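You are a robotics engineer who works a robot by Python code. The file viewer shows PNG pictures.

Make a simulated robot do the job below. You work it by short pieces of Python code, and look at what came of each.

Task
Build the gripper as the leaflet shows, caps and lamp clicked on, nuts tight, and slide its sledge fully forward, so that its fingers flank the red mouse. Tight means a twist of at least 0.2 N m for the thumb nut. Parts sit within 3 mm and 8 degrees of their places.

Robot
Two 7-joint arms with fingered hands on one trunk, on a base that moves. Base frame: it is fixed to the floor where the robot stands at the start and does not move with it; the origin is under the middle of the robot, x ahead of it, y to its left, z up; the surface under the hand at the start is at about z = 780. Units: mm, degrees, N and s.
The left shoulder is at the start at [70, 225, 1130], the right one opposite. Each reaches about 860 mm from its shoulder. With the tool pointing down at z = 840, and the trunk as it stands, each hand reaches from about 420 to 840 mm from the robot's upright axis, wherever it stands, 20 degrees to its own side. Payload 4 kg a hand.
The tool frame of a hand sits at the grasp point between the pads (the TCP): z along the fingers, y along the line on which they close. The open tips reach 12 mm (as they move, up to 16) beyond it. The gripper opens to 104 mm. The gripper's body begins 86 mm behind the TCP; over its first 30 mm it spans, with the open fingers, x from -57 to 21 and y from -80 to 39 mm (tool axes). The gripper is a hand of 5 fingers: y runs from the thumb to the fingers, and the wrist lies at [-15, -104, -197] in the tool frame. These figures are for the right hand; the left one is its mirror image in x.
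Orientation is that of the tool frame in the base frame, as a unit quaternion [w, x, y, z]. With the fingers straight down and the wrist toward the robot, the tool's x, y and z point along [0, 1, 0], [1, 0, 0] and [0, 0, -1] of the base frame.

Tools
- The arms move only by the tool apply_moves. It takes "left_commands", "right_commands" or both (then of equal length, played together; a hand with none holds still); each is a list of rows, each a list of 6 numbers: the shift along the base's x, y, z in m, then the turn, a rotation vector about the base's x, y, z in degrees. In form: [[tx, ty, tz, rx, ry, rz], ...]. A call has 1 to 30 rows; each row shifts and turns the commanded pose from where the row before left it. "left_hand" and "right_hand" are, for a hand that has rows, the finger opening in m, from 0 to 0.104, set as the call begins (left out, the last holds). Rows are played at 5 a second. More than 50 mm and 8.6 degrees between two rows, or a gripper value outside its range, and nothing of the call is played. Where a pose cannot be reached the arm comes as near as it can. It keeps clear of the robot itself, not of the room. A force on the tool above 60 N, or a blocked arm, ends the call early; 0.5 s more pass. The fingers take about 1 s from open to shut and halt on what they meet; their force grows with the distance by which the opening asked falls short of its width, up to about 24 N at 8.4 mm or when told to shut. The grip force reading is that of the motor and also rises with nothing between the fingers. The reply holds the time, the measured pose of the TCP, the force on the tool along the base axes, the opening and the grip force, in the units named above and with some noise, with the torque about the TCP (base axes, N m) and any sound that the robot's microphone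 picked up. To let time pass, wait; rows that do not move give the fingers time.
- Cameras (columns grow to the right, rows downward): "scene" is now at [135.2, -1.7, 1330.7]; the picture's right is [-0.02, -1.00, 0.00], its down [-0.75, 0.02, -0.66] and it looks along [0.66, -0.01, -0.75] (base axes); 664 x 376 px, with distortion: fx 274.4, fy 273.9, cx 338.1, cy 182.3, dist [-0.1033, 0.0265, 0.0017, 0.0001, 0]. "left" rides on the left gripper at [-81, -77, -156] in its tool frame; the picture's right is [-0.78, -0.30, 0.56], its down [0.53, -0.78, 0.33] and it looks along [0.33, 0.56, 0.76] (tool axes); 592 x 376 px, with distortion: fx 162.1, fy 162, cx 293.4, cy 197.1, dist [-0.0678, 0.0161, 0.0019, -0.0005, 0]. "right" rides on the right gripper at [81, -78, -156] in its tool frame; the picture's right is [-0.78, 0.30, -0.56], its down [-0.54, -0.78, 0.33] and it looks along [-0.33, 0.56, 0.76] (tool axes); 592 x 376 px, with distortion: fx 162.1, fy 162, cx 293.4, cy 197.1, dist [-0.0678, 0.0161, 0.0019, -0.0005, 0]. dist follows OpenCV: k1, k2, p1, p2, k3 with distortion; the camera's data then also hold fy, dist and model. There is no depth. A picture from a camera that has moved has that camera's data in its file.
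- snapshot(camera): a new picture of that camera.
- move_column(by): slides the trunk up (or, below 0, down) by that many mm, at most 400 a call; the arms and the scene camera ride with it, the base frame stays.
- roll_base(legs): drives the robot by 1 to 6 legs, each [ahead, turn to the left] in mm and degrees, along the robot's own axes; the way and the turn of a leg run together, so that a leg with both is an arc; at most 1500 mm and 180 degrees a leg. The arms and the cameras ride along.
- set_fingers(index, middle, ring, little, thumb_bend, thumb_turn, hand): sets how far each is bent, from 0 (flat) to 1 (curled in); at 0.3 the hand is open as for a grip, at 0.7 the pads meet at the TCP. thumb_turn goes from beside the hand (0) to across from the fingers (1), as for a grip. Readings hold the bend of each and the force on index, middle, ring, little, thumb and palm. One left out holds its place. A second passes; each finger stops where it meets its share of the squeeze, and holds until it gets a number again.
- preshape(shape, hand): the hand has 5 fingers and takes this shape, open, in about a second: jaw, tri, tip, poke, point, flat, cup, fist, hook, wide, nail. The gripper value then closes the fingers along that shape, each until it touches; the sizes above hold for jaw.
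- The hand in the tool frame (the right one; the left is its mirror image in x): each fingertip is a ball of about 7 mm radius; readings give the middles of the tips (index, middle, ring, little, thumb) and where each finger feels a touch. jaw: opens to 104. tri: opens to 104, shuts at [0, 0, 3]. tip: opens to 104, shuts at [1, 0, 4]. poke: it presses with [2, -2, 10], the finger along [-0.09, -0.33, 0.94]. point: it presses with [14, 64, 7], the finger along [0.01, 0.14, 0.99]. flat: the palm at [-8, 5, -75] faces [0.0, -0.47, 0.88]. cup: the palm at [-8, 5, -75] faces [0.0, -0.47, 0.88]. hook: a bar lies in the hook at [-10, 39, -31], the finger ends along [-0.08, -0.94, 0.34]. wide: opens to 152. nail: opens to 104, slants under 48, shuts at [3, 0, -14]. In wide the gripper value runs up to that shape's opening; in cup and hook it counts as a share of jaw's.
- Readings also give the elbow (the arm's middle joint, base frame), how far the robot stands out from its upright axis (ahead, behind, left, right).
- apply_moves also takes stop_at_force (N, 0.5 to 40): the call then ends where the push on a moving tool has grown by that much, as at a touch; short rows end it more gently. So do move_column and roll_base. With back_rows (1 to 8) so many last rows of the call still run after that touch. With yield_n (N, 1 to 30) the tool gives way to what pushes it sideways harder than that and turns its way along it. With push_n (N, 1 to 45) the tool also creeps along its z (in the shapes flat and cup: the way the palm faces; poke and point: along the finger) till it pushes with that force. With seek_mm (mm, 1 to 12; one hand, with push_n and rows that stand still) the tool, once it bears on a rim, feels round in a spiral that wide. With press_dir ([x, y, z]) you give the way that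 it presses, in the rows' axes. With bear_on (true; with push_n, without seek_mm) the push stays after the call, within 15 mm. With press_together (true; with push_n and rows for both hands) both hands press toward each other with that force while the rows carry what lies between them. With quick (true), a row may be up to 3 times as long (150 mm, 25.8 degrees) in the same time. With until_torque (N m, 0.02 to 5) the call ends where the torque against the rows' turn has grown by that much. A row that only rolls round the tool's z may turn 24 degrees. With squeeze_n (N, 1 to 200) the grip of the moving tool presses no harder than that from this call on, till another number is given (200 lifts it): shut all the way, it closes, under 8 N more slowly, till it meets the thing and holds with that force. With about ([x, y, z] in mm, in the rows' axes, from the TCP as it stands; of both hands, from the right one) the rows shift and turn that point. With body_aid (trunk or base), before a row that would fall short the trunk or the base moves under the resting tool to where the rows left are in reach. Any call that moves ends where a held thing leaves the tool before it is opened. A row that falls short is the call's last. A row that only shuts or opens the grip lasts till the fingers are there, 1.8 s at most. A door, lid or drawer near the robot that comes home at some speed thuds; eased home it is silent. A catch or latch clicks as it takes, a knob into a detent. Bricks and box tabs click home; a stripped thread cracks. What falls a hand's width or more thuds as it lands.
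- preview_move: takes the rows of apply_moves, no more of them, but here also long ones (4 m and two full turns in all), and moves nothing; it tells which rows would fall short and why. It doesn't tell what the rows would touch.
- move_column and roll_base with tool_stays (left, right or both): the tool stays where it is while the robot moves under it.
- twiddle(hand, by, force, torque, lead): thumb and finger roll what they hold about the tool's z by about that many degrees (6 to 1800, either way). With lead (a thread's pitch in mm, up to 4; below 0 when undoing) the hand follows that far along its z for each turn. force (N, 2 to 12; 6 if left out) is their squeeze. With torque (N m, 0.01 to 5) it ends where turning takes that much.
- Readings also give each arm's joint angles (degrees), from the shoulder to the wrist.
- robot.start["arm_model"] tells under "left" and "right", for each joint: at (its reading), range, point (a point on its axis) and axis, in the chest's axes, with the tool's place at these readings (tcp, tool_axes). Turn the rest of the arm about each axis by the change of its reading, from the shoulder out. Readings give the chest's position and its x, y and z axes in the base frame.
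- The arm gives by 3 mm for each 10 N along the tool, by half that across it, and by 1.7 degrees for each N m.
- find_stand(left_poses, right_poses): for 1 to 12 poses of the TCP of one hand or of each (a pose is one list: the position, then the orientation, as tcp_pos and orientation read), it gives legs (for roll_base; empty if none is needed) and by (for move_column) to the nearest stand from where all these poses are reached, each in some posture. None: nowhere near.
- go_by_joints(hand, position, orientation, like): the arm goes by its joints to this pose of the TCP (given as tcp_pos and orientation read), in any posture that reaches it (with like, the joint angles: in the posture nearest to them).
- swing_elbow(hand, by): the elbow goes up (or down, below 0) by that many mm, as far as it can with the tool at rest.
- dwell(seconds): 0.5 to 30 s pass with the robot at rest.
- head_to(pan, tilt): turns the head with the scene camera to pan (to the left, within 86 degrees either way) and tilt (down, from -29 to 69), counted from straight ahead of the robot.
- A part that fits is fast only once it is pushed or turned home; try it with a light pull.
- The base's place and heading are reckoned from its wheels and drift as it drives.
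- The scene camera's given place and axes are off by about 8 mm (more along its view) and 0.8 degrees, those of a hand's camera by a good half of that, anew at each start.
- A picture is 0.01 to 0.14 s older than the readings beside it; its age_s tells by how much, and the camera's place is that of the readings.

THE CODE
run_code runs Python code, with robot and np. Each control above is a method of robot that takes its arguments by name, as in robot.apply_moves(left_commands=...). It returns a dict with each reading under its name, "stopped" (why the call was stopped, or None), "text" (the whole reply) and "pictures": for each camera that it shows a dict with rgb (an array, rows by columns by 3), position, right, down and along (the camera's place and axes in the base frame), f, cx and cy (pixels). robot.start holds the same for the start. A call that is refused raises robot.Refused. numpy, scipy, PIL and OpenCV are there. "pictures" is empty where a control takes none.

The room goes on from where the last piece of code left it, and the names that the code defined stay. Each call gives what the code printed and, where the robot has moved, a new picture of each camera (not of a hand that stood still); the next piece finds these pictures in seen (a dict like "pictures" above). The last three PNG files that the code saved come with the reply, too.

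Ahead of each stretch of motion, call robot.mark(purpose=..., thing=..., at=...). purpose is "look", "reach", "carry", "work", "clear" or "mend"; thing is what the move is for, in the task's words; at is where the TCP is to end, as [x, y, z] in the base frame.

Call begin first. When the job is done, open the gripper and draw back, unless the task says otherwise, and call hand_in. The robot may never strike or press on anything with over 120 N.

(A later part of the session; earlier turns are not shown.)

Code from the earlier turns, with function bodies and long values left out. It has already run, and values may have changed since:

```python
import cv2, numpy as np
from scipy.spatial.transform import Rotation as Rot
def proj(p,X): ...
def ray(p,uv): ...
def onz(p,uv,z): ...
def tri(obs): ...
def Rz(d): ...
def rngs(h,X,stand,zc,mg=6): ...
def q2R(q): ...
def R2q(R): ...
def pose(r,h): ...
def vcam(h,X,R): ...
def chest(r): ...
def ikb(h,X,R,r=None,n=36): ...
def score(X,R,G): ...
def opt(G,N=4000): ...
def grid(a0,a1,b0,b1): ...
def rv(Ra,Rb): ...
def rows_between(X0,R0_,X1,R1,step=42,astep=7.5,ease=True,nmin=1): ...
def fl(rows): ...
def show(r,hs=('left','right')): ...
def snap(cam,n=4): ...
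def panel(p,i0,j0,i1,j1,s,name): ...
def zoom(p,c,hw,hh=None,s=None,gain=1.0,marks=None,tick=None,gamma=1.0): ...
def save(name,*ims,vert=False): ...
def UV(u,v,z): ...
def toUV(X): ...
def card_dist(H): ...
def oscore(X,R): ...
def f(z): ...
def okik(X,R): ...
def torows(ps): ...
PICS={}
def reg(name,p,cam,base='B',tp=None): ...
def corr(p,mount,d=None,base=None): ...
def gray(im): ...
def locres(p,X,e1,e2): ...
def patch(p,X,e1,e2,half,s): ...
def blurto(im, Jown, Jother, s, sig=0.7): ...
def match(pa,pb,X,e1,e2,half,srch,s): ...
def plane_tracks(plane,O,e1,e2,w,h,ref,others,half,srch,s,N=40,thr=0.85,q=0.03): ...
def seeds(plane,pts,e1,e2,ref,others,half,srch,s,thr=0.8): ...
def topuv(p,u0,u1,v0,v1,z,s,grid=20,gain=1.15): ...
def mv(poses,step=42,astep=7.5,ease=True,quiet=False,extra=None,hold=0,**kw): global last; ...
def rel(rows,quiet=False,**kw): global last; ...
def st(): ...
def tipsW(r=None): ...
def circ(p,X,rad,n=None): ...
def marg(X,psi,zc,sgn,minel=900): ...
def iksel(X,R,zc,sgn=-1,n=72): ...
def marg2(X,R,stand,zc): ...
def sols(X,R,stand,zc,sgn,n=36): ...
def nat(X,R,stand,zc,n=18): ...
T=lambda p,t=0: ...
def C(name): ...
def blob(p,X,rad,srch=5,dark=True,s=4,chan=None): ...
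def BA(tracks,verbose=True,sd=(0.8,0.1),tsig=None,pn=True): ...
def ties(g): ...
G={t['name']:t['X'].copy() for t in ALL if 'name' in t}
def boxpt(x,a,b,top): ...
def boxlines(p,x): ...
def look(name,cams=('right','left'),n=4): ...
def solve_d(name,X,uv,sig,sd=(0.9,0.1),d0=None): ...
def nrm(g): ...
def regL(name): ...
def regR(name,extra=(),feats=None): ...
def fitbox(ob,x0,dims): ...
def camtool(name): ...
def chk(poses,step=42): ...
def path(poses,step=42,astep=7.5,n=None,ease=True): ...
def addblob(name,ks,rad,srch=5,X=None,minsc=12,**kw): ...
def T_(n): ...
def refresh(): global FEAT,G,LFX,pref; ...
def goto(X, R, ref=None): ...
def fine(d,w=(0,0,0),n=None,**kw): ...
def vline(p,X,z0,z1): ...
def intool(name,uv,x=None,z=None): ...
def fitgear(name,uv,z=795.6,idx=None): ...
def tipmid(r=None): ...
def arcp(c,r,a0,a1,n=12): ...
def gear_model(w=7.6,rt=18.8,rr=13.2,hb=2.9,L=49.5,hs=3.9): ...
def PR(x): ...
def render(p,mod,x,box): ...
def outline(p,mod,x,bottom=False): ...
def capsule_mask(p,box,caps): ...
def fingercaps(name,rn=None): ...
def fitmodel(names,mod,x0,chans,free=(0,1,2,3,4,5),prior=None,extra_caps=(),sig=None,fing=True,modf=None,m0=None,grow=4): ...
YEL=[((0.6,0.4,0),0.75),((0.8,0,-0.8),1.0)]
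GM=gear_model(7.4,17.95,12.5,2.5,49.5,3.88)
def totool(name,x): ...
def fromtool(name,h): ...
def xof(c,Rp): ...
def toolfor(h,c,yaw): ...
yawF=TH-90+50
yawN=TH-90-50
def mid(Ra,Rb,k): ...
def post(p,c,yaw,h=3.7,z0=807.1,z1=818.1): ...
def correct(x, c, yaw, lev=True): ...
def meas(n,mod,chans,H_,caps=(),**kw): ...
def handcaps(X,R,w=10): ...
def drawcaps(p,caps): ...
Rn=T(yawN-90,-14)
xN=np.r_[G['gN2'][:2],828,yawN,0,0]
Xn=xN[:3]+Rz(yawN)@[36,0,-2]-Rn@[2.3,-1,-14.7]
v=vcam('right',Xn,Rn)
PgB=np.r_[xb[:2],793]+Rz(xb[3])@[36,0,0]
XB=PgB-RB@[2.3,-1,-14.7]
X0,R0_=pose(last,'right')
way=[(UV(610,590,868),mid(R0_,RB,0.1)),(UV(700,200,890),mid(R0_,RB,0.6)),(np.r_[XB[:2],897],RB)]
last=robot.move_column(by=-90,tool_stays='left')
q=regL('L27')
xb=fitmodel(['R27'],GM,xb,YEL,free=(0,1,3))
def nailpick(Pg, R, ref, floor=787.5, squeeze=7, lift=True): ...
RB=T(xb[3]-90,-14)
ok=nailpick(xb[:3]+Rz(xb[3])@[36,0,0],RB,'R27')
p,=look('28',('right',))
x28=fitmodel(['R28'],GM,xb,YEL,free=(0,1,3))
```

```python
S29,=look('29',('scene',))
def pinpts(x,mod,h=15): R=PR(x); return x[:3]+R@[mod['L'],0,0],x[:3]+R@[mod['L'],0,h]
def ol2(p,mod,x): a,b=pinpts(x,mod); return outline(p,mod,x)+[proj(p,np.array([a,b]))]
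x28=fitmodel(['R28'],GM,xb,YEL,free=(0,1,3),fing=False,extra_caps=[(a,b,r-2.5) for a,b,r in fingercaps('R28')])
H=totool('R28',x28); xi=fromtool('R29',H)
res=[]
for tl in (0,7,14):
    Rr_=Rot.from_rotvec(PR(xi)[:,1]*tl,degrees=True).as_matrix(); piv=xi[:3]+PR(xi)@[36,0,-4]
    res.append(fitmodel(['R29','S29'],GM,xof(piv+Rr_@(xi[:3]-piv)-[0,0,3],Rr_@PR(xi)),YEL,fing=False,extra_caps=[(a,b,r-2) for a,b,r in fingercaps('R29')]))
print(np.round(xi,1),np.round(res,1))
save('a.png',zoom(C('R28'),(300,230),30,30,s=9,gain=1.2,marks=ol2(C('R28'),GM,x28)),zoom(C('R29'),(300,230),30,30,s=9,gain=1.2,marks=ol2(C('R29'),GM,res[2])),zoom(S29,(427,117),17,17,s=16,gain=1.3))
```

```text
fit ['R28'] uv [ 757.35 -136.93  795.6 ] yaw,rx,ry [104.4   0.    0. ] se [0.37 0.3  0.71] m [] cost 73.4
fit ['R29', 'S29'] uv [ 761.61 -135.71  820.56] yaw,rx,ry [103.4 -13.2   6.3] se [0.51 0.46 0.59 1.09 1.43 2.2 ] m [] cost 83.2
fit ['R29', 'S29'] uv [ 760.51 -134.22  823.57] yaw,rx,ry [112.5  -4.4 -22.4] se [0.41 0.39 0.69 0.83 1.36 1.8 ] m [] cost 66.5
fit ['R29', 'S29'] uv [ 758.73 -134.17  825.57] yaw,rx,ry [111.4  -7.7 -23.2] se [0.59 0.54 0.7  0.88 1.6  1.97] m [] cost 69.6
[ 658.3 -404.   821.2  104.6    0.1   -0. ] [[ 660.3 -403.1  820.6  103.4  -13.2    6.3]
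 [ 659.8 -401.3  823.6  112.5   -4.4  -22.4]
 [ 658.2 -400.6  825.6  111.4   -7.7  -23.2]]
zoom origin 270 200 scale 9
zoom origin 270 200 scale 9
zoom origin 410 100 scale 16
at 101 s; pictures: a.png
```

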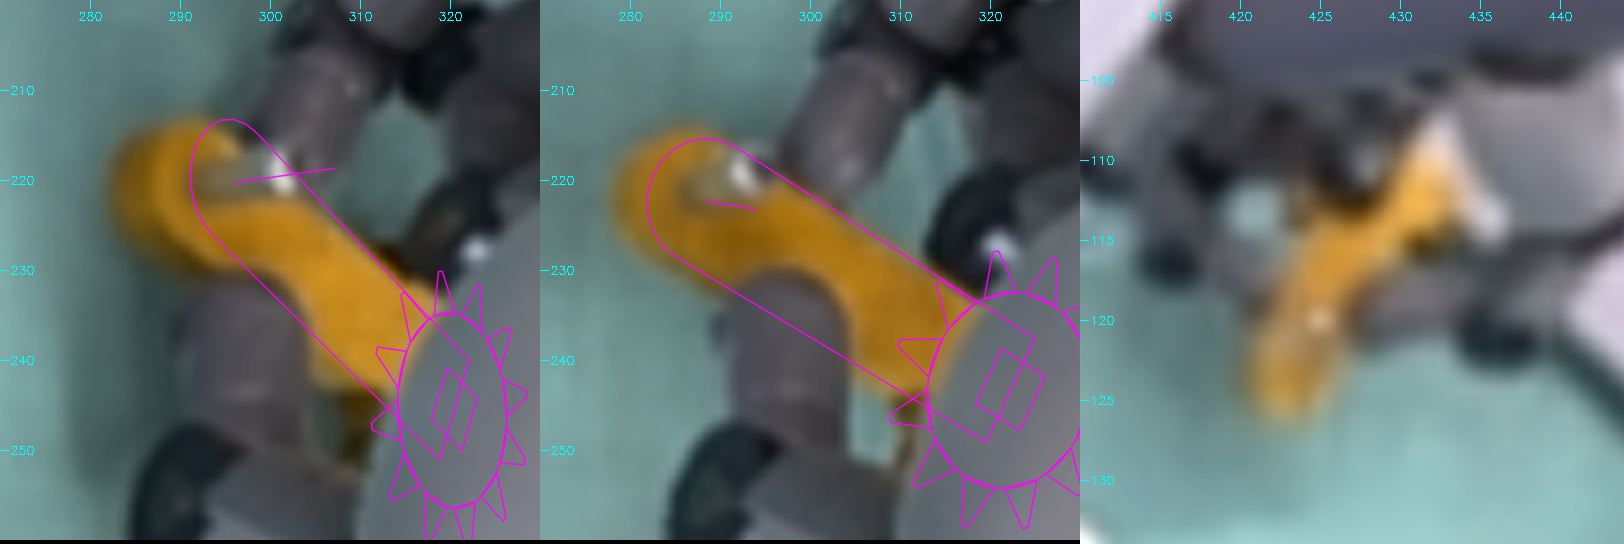

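```python
X0,R0_=pose(last,'right'); Rm_=T(70,0)
way=[(UV(725,-60,828),T(23,-11)),(UV(660,120,826),T(45,-3)),(UV(610,270,812),Rm_)]
chk(way); mv(way,step=34,astep=6)
p,q=look('30'); q=regL('L30'); S30,=look('30',('scene',))
X,R=camtool('R30')
save('a.png',zoom(C('R29'),(300,230),30,30,s=8,gain=1.2),zoom(p,(300,230),30,30,s=8,gain=1.2),zoom(q,proj(q,X+[0,0,10]),30,30,s=8,gain=1.2))
```

```text
rows 12 max u [793, 788, 777, 766, 753, 741, 728, 716, 703, 690, 676, 670, 669]
every row is in reach
right fingertips at the last pose, as now bent (base frame): [[666.0, 41.0, 826.0], [671.0, 23.0, 867.0], [687.0, 17.0, 874.0], [697.0, 11.0, 879.0], [658.0, 18.0, 827.0]]
t 104.2 stop: None | X [665.8  30.2 810.1] uv [609.3 270. ] psi 69.9 z [0.    0.002] F [-1.0, -0.2, -2.1] T [0.01, 0.02, 0.02] w 8.1 g 3.2
   tips [4.4, 9.6, -12.6] [3.2, -13.9, -15.4] ff [2.4, 0.0, 0.0, 0.0, 2.5, 0.0] q [63.1, 68.4, -72.5, 94.8, 111.1, -60.7, -59.0] el [349.3, -166.1, 1047.6]
   >> right_touch: [[0.2, 5.8, -8.3], -, -, -, [0.4, -9.1, -7.2]]
reg L30 n 49 inl 43 med 0.13 d [-0.68 -0.45  0.34 -0.04  0.02  0.08]
zoom origin 270 200 scale 8
zoom origin 270 200 scale 8
zoom origin 545 250 scale 8
at 104 s; pictures: scene, right, a.png
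```

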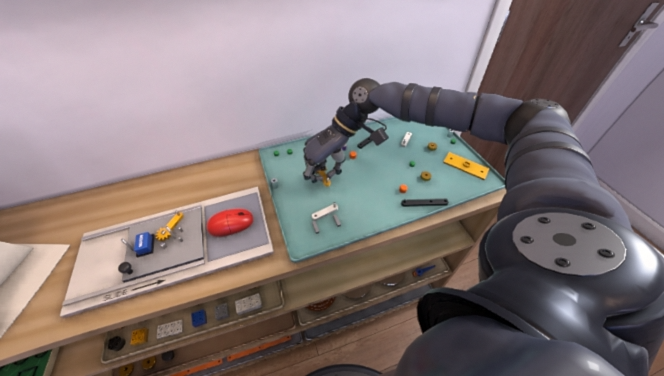

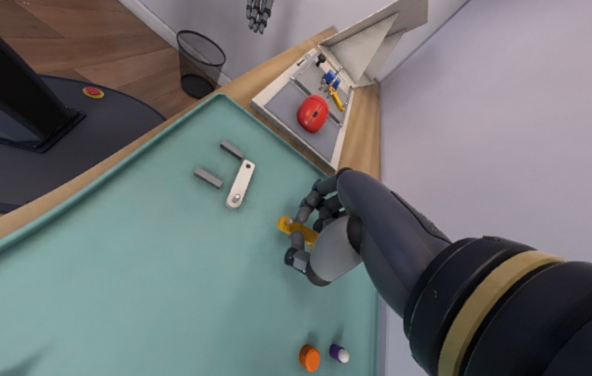

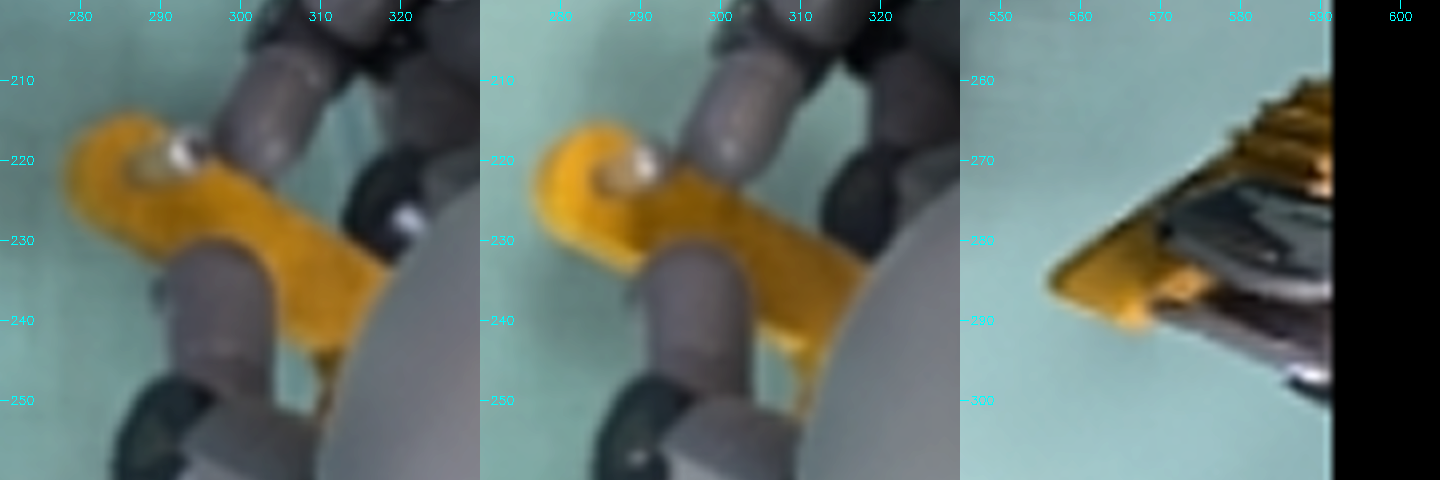

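```python
robot.mark(purpose="mend",thing="second gear arm",at=[666,30,780])
rel([[0,0,-5]]*2+[[0,0,-3]]*6,stop_at_force=1.5)
rel([[0,0,1.5],[0,0,0]],right_hand=0.026)
p,q=look('31'); q=regL('L31')
X,R=camtool('R31')
save('a.png',zoom(p,(300,230),35,35,s=10,gain=1.2),zoom(q,(555,275),37,35,s=10,gain=1.2))
```

```text
t 106.7 stop: stopped in row 8 (right hand): the force on the tool changed by as much as was asked; the commanded pose now lies on the row's line, as far along as the tool got | X [663.9  31.  783.7] uv [607.3 270. ] psi 69.9 z [0.    0.002] F [0.4, 0.2, 0.5] T [0.0, 0.03, 0.01] w 8.3 g 2.7
   tips [4.4, 9.6, -12.6] [4.3, -13.6, -14.4] ff [3.4, 0.1, 0.1, 0.1, 3.8, 0.0] q [60.2, 67.4, -73.0, 93.3, 110.6, -58.3, -61.2] el [351.9, -161.5, 1041.6]
   >> right_touch: [[0.0, 5.5, -8.7], -, -, -, [1.2, -9.6, -7.7]]
   >> stopped in row 8 (right hand): the force on the tool changed by as much as was asked; the commanded pose now lies on the row's line, as far along as the tool got
t 107.5 stop: None | X [665.3  29.3 785.6] uv [609.2 269. ] psi 69.9 z [0.    0.002] F [-0.4, 0.1, 0.3] T [-0.03, 0.0, 0.01] w 21.3 g 0.2
   tips [3.1, 17.1, -11.7] [2.9, -19.0, -15.2] ff [0.0, 0.0, 0.0, 0.0, 0.0, 0.0] q [60.4, 67.4, -72.8, 93.2, 110.7, -58.5, -61.2] el [351.1, -161.1, 1041.5]
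reg L31 n 49 inl 44 med 0.12 d [-0.72 -0.41  0.36 -0.04  0.02  0.07]
zoom origin 265 195 scale 10
zoom origin 518 240 scale 10
at 107 s; pictures: scene, right, a.png
```

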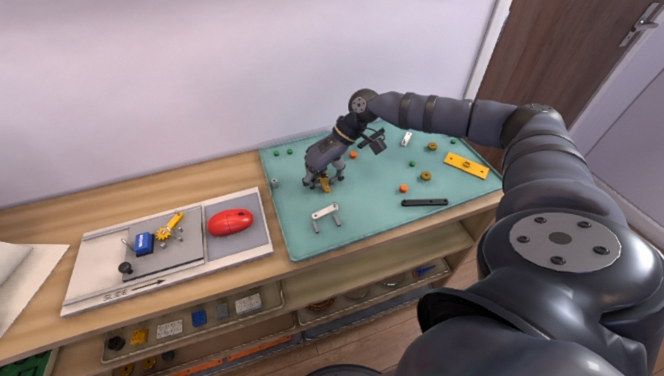

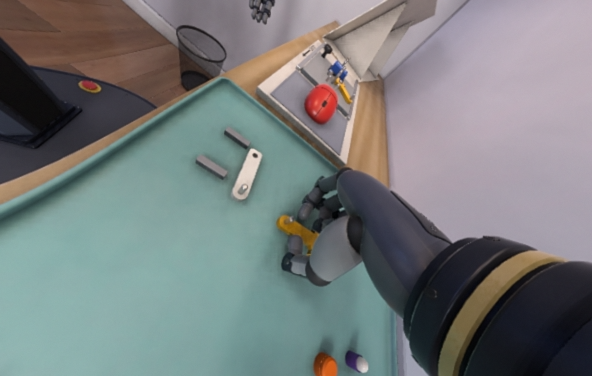

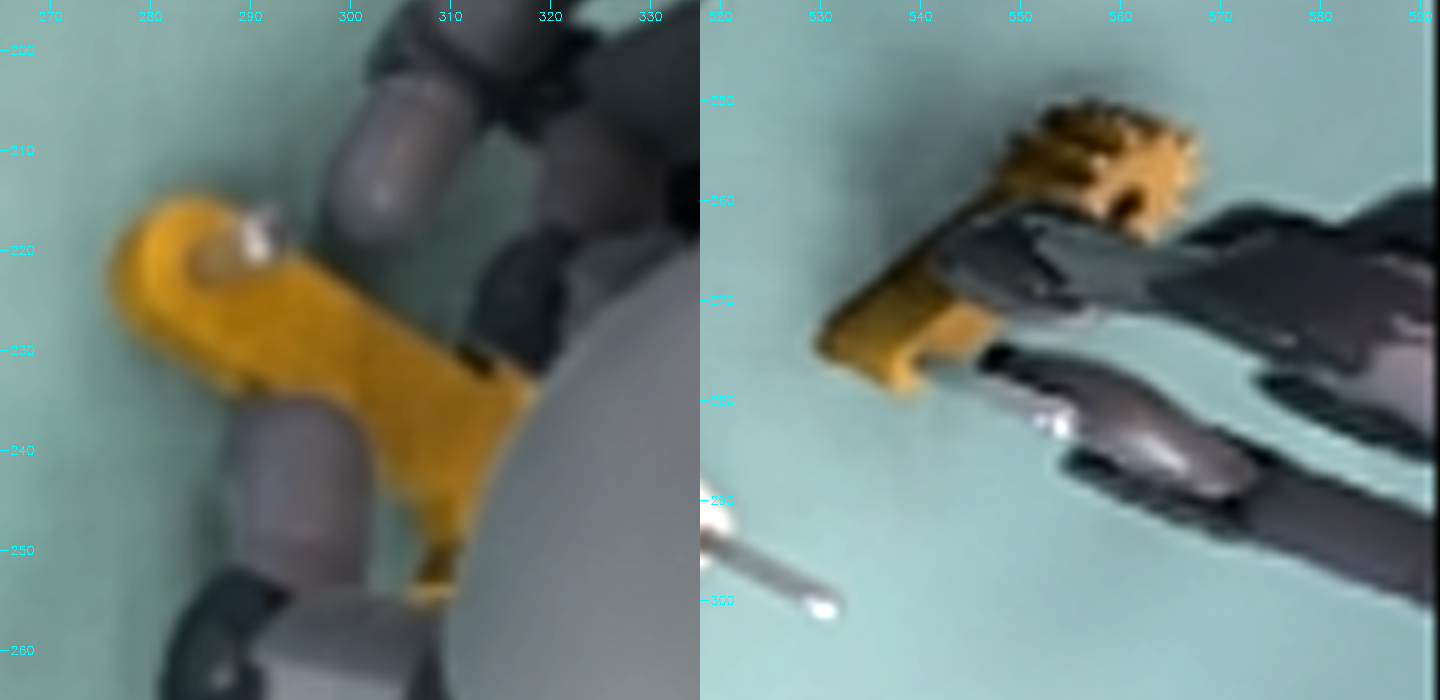

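```python
S31,=look('31',('scene',))
pb=onz(p,[286.3,221],795.6); hg=onz(q,[560.7,260.6],795.6); print(toUV(pb),toUV(hg),np.linalg.norm(pb-hg))
X,R=camtool('R31'); tm=X+R@tipmid()
yw=160; xi=np.r_[pb-Rz(yw)@[49.5,0,0],yw,0,0]
LUM=[((0.6,0.4,0),0.75),((0.8,0,-0.8),1.0)]
x31=fitmodel(['R31','L31'],GM,xi,YEL,free=(0,1,3),fing=False,extra_caps=[(a,b,r-2) for a,b,r in fingercaps('R31')]+[(pb,pb+[0,0,13],3)])
print('tips in arm frame',np.round(Rz(x31[3]).T@(tm-x31[:3]),1))
save('a.png',zoom(p,(300,230),35,35,s=10,gain=1.2,marks=ol2(p,GM,x31)),zoom(q,(555,275),37,35,s=10,gain=1.2,marks=ol2(q,GM,x31)))
```

```text
[591.7736211 267.6152452 795.6      ] [641.25291779 265.36152367 795.6       ] 49.530597235027635
fit ['R31', 'L31'] uv [640.77 265.88 795.6 ] yaw,rx,ry [157.7   0.    0. ] se [0.19 0.25 0.43] m [] cost 118.5
tips in arm frame [35.1 -1.6  3.5]
zoom origin 265 195 scale 10
zoom origin 518 240 scale 10
at 107 s; pictures: a.png
```

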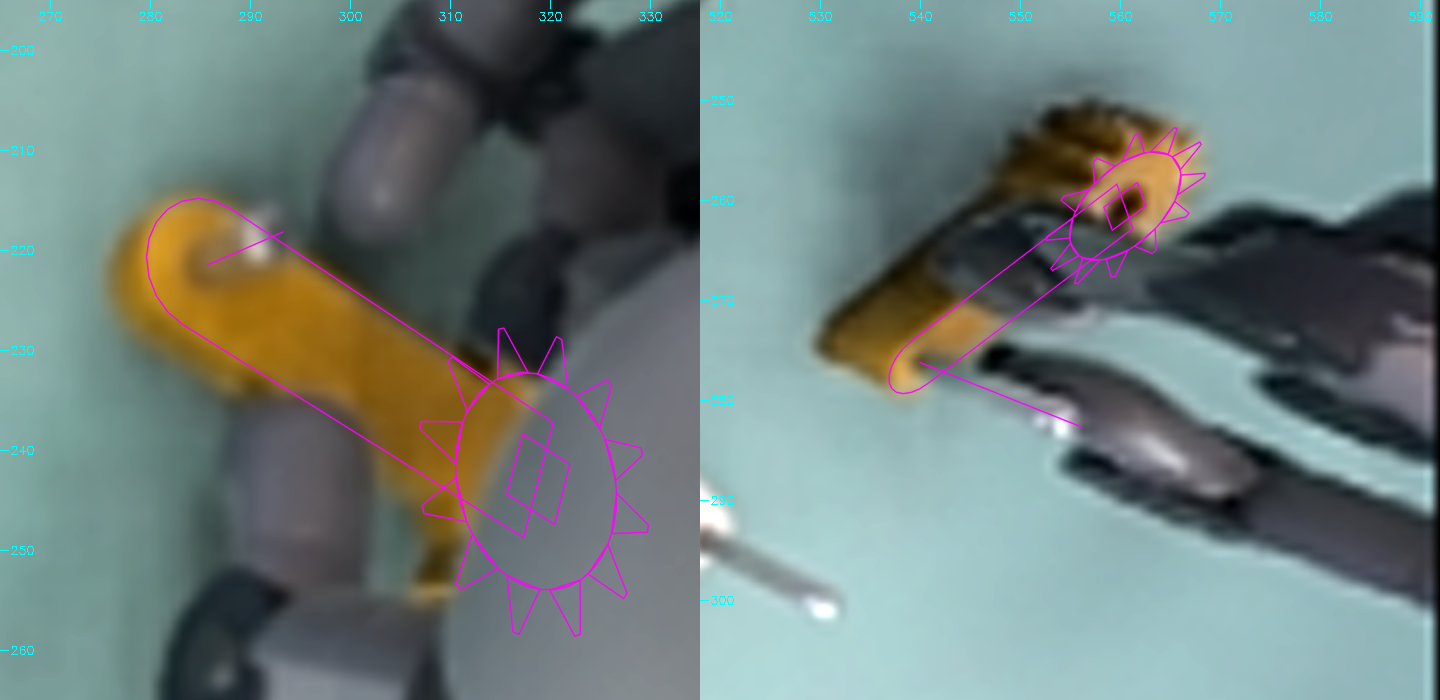

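```python
d=Rz(x31[3])@[1,1.0,0]
rel([[d[0],d[1],-1.5,0,0,-2]]+[[0,0,-2.5]]*4,stop_at_force=4)
rel([[0,0,0]]*6,right_hand=0.0,squeeze_n=6,push_n=5,press_dir=[0,0,-1])
p,q=look('32'); q=regL('L32')
def fcaps(n,sh=2): return [(a,b,r-sh) for a,b,r in fingercaps(n)]
x32=fitmodel(['R32','L32'],GM,x31,YEL,free=(0,1,3),fing=False,extra_caps=fcaps('R32')+[(pb,pb+[0,0,13],3)])
H=totool('R32',x32)
robot.mark(purpose="carry",thing="second gear arm",at=[708,385,800])
rel([[0,0,4],[0,0,6],[0,0,8],[0,0,8]])
p2_,q2_=look('33'); q2_=regL('L33'); xi=fromtool('R33',H)
save('a.png',zoom(p,(300,230),30,30,s=8,gain=1.2,marks=ol2(p,GM,x32)),zoom(p2_,(300,230),30,30,s=8,gain=1.2,marks=ol2(p2_,GM,xi)),zoom(q2_,(562,275),30,30,s=8,gain=1.2,marks=ol2(q2_,GM,xi)))
```

```text
t 109.3 stop: stopped in row 5 (right hand): the force on the tool changed by as much as was asked; the commanded pose now lies on the row's line, as far along as the tool got | X [665.3  29.3 779.6] uv [609.2 269. ] psi 67.9 z [-0.002  0.002] F [0.0, 0.7, 1.8] T [0.05, -0.05, 0.02] w 25.0 g 0.1
   tips [1.1, 20.4, -14.2] [2.1, -20.7, -15.6] ff [1.5, 0.0, 0.1, 0.0, 0.0, 0.0] q [59.2, 67.7, -73.0, 93.8, 109.8, -56.3, -59.5] el [347.9, -161.2, 1040.9]
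   >> right_touch: [[5.6, 15.9, -6.6], -, -, -, -]
   >> stopped in row 5 (right hand): the force on the tool changed by as much as was asked; the commanded pose now lies on the row's line, as far along as the tool got
t 111.9 stop: None | X [664.4  28.9 778.3] uv [608.5 268.3] psi 67.9 z [0.001 0.004] F [-0.6, -0.7, 6.8] T [0.03, 0.02, 0.04] w 11.9 g 5.6
   tips [3.9, 11.9, -13.4] [2.8, -14.2, -14.2] ff [8.6, 0.1, 0.0, 0.0, 8.0, 0.0] q [59.0, 67.8, -72.9, 93.6, 109.9, -56.1, -59.8] el [347.9, -161.2, 1040.9]
   >> right_touch: [[3.1, 9.2, -9.1], -, -, -, [2.8, -9.1, -12.3]]
reg L32 n 49 inl 43 med 0.15 d [-0.56 -0.42  0.36 -0.04  0.03  0.07]
fit ['R32', 'L32'] uv [640.6  265.32 795.6 ] yaw,rx,ry [156.5   0.    0. ] se [0.2  0.27 0.42] m [] cost 121.0
t 113.1 stop: None | X [663.3  29.3 800.6] uv [607.3 268.2] psi 67.9 z [-0.002  0.002] F [0.0, -0.4, 0.7] T [0.03, -0.01, 0.01] w 11.0 g 6.7
   tips [3.9, 11.9, -13.4] [2.8, -14.2, -14.2] ff [4.3, 0.0, 0.1, 0.1, 4.4, 0.1] q [60.9, 68.8, -71.7, 95.4, 109.8, -58.6, -57.4] el [345.1, -166.3, 1045.5]
   >> right_touch: [[3.8, 6.8, -13.7], -, -, -, [3.1, -7.4, -14.6]]
reg L33 n 49 inl 42 med 0.11 d [-0.73 -0.42  0.39 -0.04  0.02  0.07]
zoom origin 270 200 scale 8
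zoom origin 270 200 scale 8
zoom origin 532 245 scale 8
at 113 s; pictures: scene, right, a.png
```

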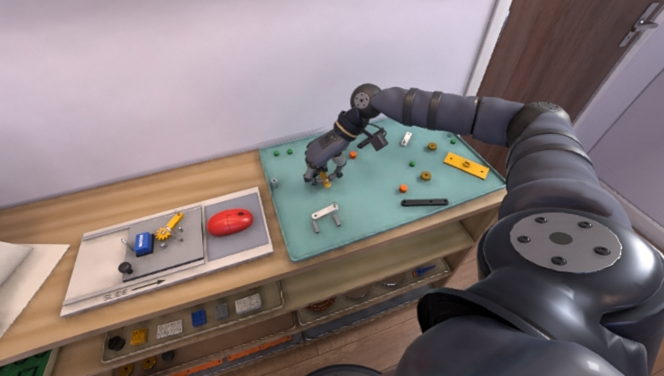

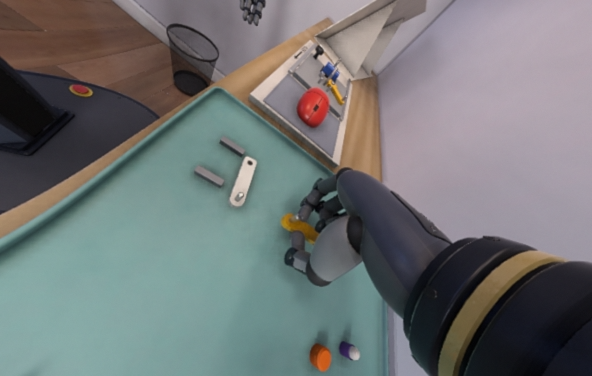

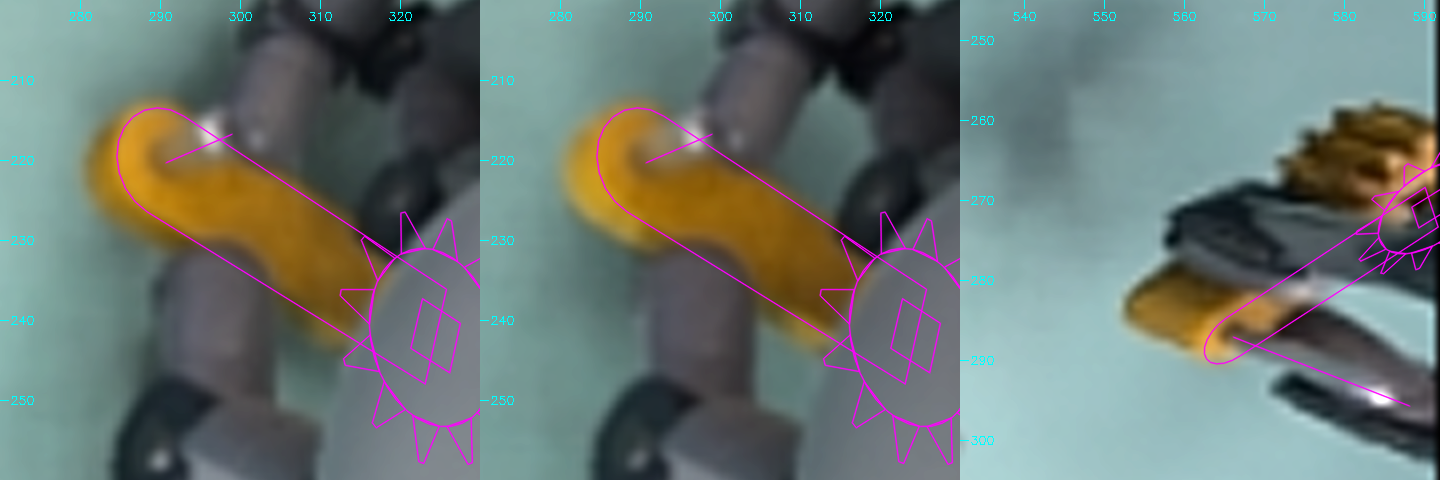

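```python
H=totool('R33',xi)
GP={'gF':UV(582.1,641.0,818.1),'gN':UV(550.1,640.9,818.1)}
Xt,Rt=toolfor(H,GP['gN']+[0,0,8+5],yawN); print(Xt)
X0,R0_=pose(last,'right')
way=[(UV(595,320,838),mid(R0_,Rt,0.15)),(UV(535,540,850),mid(R0_,Rt,0.85)),(Xt+[-2,-4,26],Rt),(Xt,Rt)]
chk(way); mv(way,step=36)
p,q=look('34'); q=regL('L34'); p=regR('R34')
xi=fromtool('R34',H); print(np.round(toUV(xi[:3]),1),xi[3:])
save('a.png',zoom(p,(300,225),45,45,s=8,gain=1.2,marks=ol2(p,GM,xi)+[proj(p,G[k]) for k in ('lN2','lF2','sF2','knob2')]),zoom(q,(490,150),45,45,s=9,gain=1.3,marks=ol2(q,GM,xi)))
```

```text
[712.85182018 388.77703602 813.32791299]
rows 12 max u [666, 663, 663, 662, 660, 658, 655, 652, 649, 645, 645, 645, 645]
every row is in reach
right fingertips at the last pose, as now bent (base frame): [[705.0, 398.0, 828.0], [722.0, 388.0, 871.0], [739.0, 393.0, 880.0], [749.0, 396.0, 884.0], [715.0, 374.0, 828.0]]
t 116.3 stop: None | X [713.9 390.  813.9] uv [523.5 622.7] psi 110.3 z [0.005 0.007] F [0.7, -0.4, 0.1] T [0.0, -0.03, -0.04] w 11.3 g 6.3
   tips [3.5, 11.7, -14.0] [2.8, -14.2, -14.2] ff [5.9, 0.0, 0.1, 0.0, 6.1, 0.1] q [72.3, 12.7, -78.4, 70.1, 104.1, -72.5, -64.3] el [553.0, 64.7, 1008.7]
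   >> right_touch: [[-1.2, 5.8, -8.1], -, -, -, [-0.1, -9.7, -8.2]]
reg L34 n 46 inl 42 med 0.10 d [-0.58 -0.51  0.29 -0.04  0.04  0.06]
reg R34 n 1 inl 1 med 0.14 d [ 0.25 -0.91 -0.73 -0.06 -0.01 -0.01]
   err [0.14]
[549.6 641.5 831.5] [-161.07243549    0.09859101   -0.35794129]
zoom origin 255 180 scale 8
zoom origin 445 105 scale 9
at 116 s; pictures: scene, right, a.png
```

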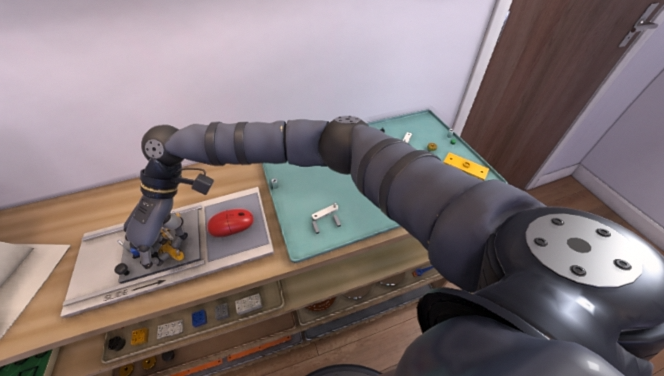

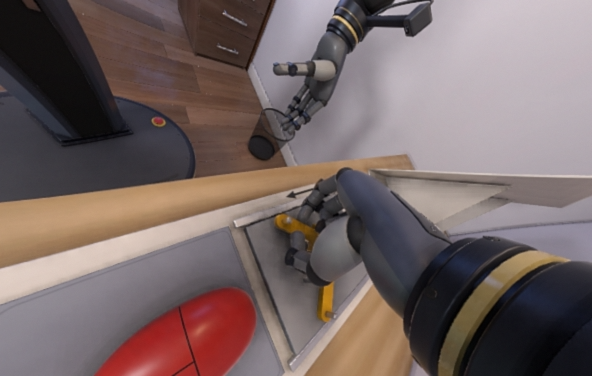

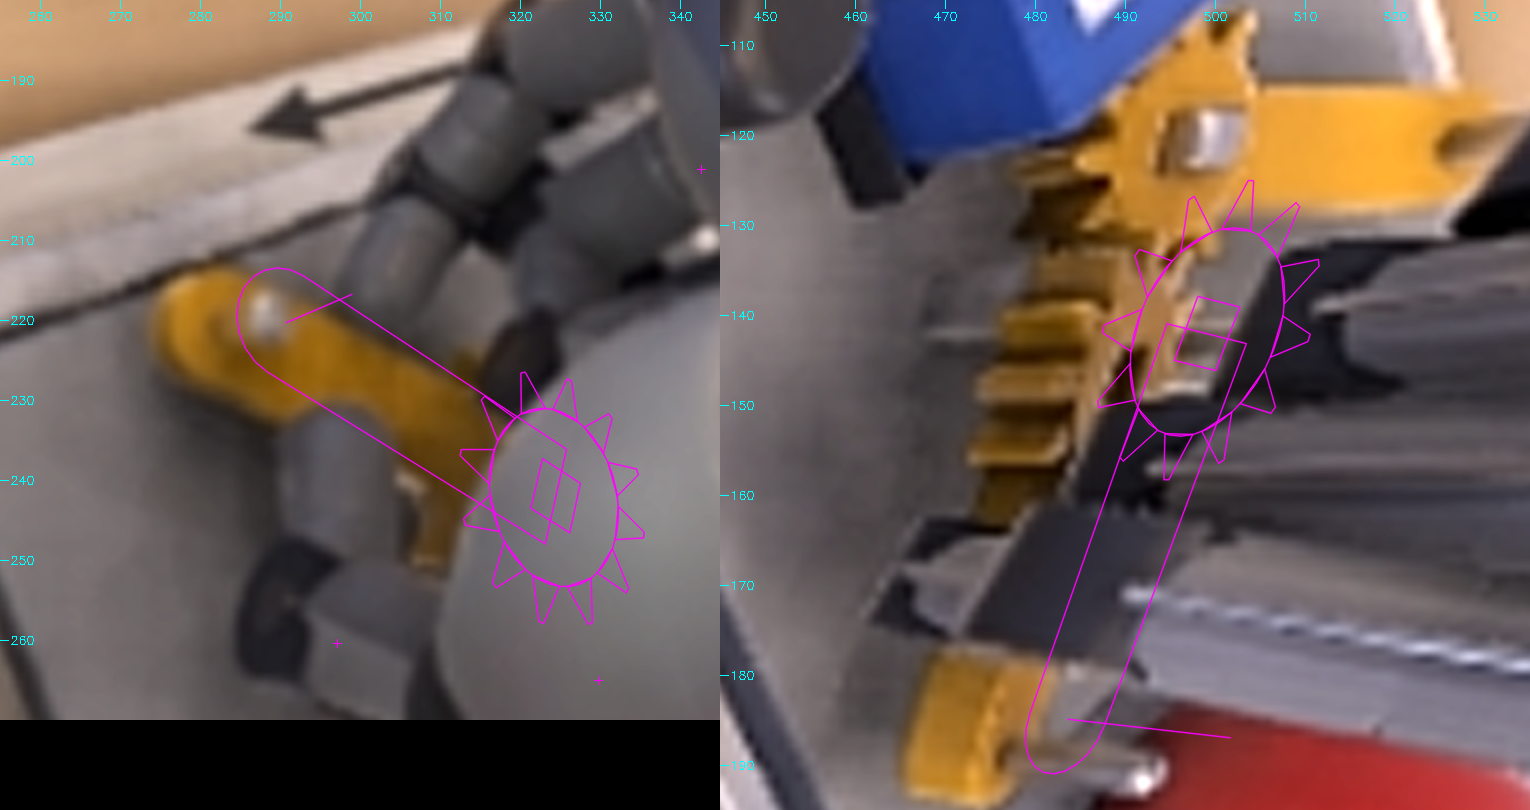

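```python
S34,=look('34',('scene',))
Pb=tri([(p,[283.5,221]),(q,[477.2,188.6])]); Pt=tri([(p,[289.3,218.8]),(q,[493.3,191.1])]); print(np.round(toUV(Pb[0]),1),Pb[1],np.round(toUV(Pt[0]),1),Pt[1])
xF=np.r_[GP['gF'][:2],815,yawF,0,0]
def polycap(p,uv,r): X=p['position']+ray(p,uv)[0]*300; return (X,X,r)
_fit0=fitmodel
def fitm(names,mod,x0,chans,excl=None,**kw):
    # excl: {picture: [pixel polygons]} left out
    global capsule_mask
    cm=capsule_mask
    def cm2(p,box,caps):
        m=cm(p,box,caps).astype(np.uint8)
        for k,pl in (excl or {}).items():
            if np.allclose(C(k)['position'],p['position']):
                for P2 in pl: cv2.fillPoly(m,[np.round(np.array(P2)-box[:2]).astype(np.int32)],1)
        return m>0
    capsule_mask=cm2
    try: return _fit0(names,mod,x0,chans,**kw)
    finally: capsule_mask=cm
exL=[[(470,100),(540,100),(540,135),(497,133),(470,132)],[(494,133),(540,130),(540,200),(481,196),(482,178),(460,178),(460,163),(481,161),(488,150),(495,147)]]
exR=[[(289,240),(293,230),(301,229),(306,240),(306,270),(284,270)],[(309,262),(313,241),(319,232),(312,226),(307,224),(296,219),(296,205),(345,205),(345,262)]]
x0=np.r_[Pb[0]-Rz(yawN)@[49.5,0,0],yawN,0,0]
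x34=fitm(['R34','L34'],GM,x0,YEL,excl={'L34':exL,'R34':exR},fing=False,extra_caps=[(Pb[0],Pt[0],3)])
save('a.png',zoom(p,(300,230),35,35,s=10,gain=1.3,marks=ol2(p,GM,x34)),zoom(q,(485,160),40,40,s=11,gain=1.3,marks=outline(q,GM,x34,True)))
```

```text
[509.3 604.5 825.5] [array([-0.2, -0.1]), array([ 0.2, -0.2])] [509.9 602.9 839.2] [array([0., 0.]), array([-0.,  0.])]
fit ['R34', 'L34'] uv [543.63 639.07 826.66] yaw,rx,ry [-156.2   11.6    3.2] se [0.26 0.42 0.3  0.59 1.08 0.72] m [] cost 167.9
zoom origin 265 195 scale 10
zoom origin 445 120 scale 11
at 116 s; pictures: a.png
```

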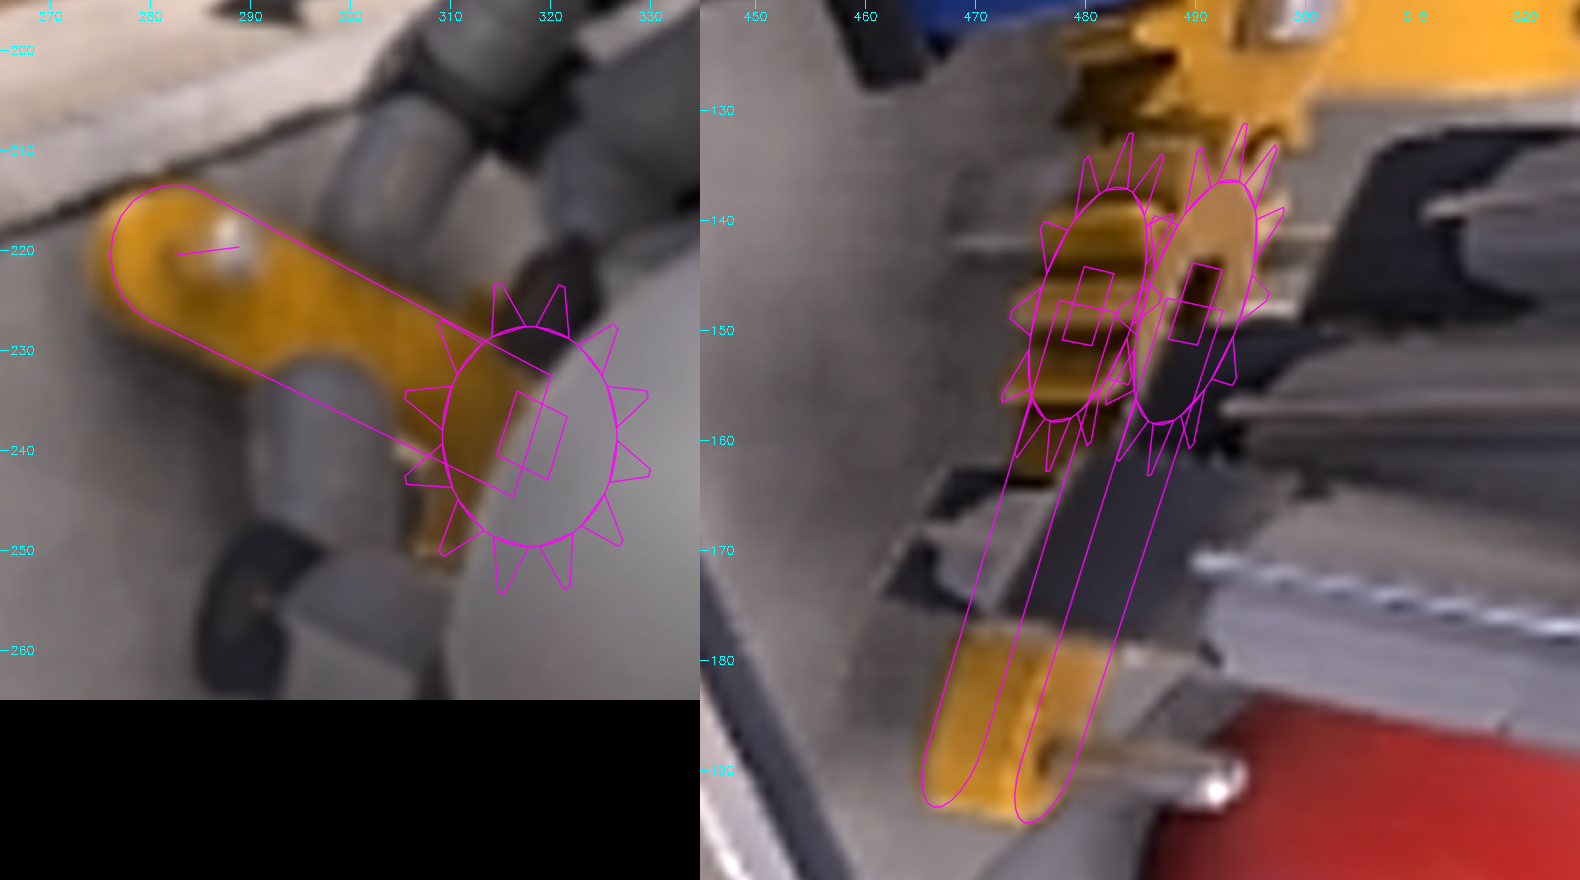

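```python
def pinprior(obs,mod,h=13.8,sig=0.3):
    def f(x):
        a,b=pinpts(x,mod,h); return np.concatenate([(proj(C(k),a if w=='b' else b)-uv)/sig for k,w,uv in obs])
    return f
x34=fitm(['R34','L34'],GM,x34,YEL,excl={'L34':exL,'R34':exR},fing=False,extra_caps=[(Pb[0],Pt[0],3)],prior=pinprior([('R34','b',[283.5,221]),('L34','b',[477.2,188.6]),('R34','t',[289.3,218.8]),('L34','t',[493.3,191.1])],GM))
H=totool('R34',x34)
d,w=correct(x34,GP['gN']+[0,0,8+5.5],yawN); print(d,w)
ab=x34[:3]-camtool('R34')[0]
rel([[0,0,4],[d[0]*0.4,d[1]*0.4,(d[2]-4)*0.6,*(w*0.4)],[d[0]*0.4,d[1]*0.4,(d[2]-4)*0.4,*(w*0.4)],[d[0]*0.2,d[1]*0.2,0,*(w*0.2)]],about=[float(v) for v in ab])
p,q=look('35'); q=regL('L35'); p=regR('R35'); xi=fromtool('R35',H); print(np.round(toUV(xi[:3]),1),xi[3:])
save('a.png',zoom(p,(300,230),35,35,s=10,gain=1.3,marks=ol2(p,GM,xi)),zoom(q,(492,158),40,40,s=11,gain=1.3))
print(np.round(proj(q,xi[:3]),1),np.round([proj(q,a) for a in pinpts(xi,GM,13.8)],1))
```

```text
fit ['R34', 'L34'] uv [544.   639.31 826.68] yaw,rx,ry [-156.5    9.3    2.5] se [0.2  0.42 0.29 0.58 0.78 0.49] m [] cost 175.0
[ 6.26365989 -0.73730372  4.92327882] [-9.37317944 -2.13306796 -4.77541927]
t 117.3 stop: None | X [717.6 389.6 819.2] uv [527.1 623.7] psi 105.4 z [ 0.033 -0.154] F [0.3, -0.5, -0.6] T [-0.01, 0.0, 0.01] w 11.3 g 6.1
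   tips [3.5, 11.7, -14.0] [1.9, -13.8, -14.8] ff [5.9, 0.0, 0.0, 0.1, 6.1, 0.0] q [76.5, 10.2, -82.4, 71.1, 98.0, -73.3, -53.0] el [559.7, 79.8, 1033.5]
   >> right_touch: [[-1.3, 6.1, -9.2], -, -, -, [0.1, -9.6, -8.3]]
reg L35 n 46 inl 43 med 0.12 d [-0.46 -0.46  0.25 -0.04  0.06  0.05]
reg R35 n 2 inl 2 med 0.21 d [-0.08 -1.09 -0.43 -0.05  0.   -0.02]
   err [0.15 0.27]
[548.9 640.7 831.3] [-161.49223822    0.11975175    0.0524307 ]
zoom origin 265 195 scale 10
zoom origin 452 118 scale 11
[498.8 143. ] [[483.5 185.7]
 [500.1 187.6]]
at 117 s; pictures: scene, right, a.png
```

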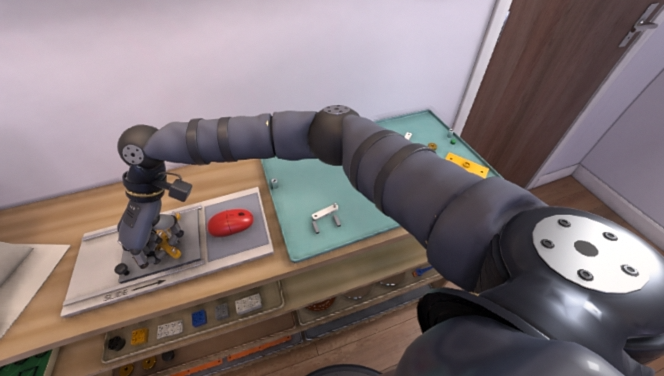

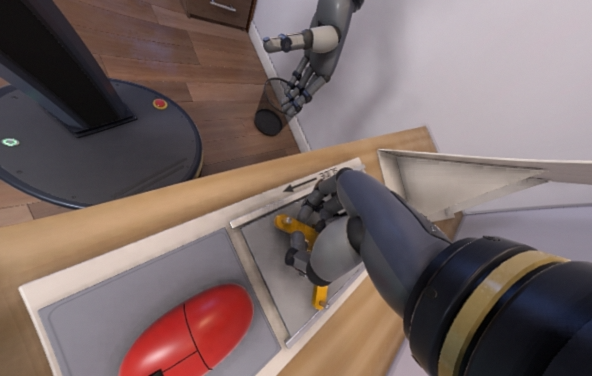

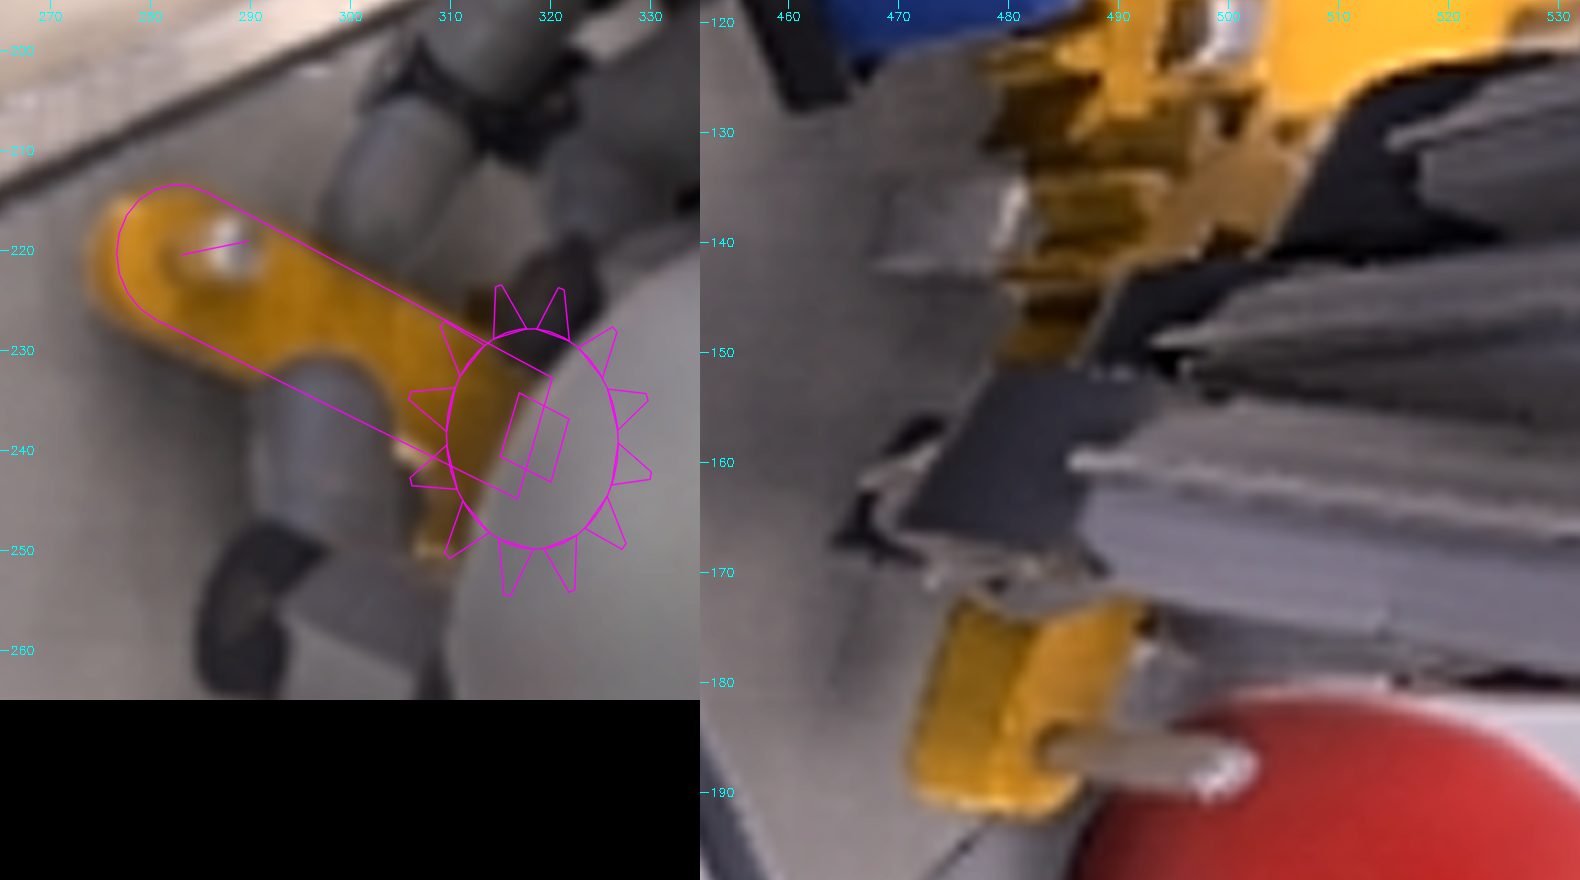

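```python
exL=[[(470,100),(540,100),(540,129),(504,129),(496,127),(494,131),(470,133)],[(508,128),(540,120),(540,182),(494,181),(492,173),(480,175),(460,172),(460,151),(486,150),(490,141),(497,141.5),(503,140)],[(462,132),(482,132),(481,141),(462,143)]]
Pb=tri([(p,[283.5,221]),(q,[484.3,186.2])]); Pt=tri([(p,[289.3,218.8]),(q,[501.1,187.8])]); print(np.round(toUV(Pb[0]),1),Pb[1],np.round(toUV(Pt[0]),1),Pt[1])
x35=fitm(['R35','L35'],GM,xi,YEL,excl={'L35':exL,'R35':exR},fing=False,extra_caps=[(Pb[0],Pt[0],3)],prior=pinprior([('R35','b',[283.5,221]),('L35','b',[484.3,186.2]),('R35','t',[289.3,218.8]),('L35','t',[501.1,187.8])],GM))
def ridges(p,mod,x): 
    R=PR(x); return [proj(p,x[:3]+np.array([[17.9*np.cos(a),17.9*np.sin(a),z] for z in (0,-8)])@R.T) for a in np.radians(7.5+30*np.arange(12))]
save('a.png',zoom(q,(492,140),22,22,s=17,gain=1.5),zoom(q,(492,140),22,22,s=17,gain=1.5,marks=outline(q,GM,x35)+ridges(q,GM,x35)+post(q,GP['gN'],yawN)))
print('post top',np.round(toUV(GP['gN']),1),yawN)
```

```text
[511.2 608.6 832.1] [array([-0.3, -0.2]), array([ 0.3, -0.3])] [510.6 609.  845.9] [array([0.1, 0.1]), array([-0.1,  0.1])]
fit ['R35', 'L35'] uv [548.61 640.86 831.95] yaw,rx,ry [-160.9    0.5    0.1] se [0.18 0.42 0.28 0.52 0.76 0.45] m [] cost 124.7
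zoom origin 470 118 scale 17
zoom origin 470 118 scale 17
post top [550.1 640.9 818.1] -161.3
at 117 s; pictures: a.png
```

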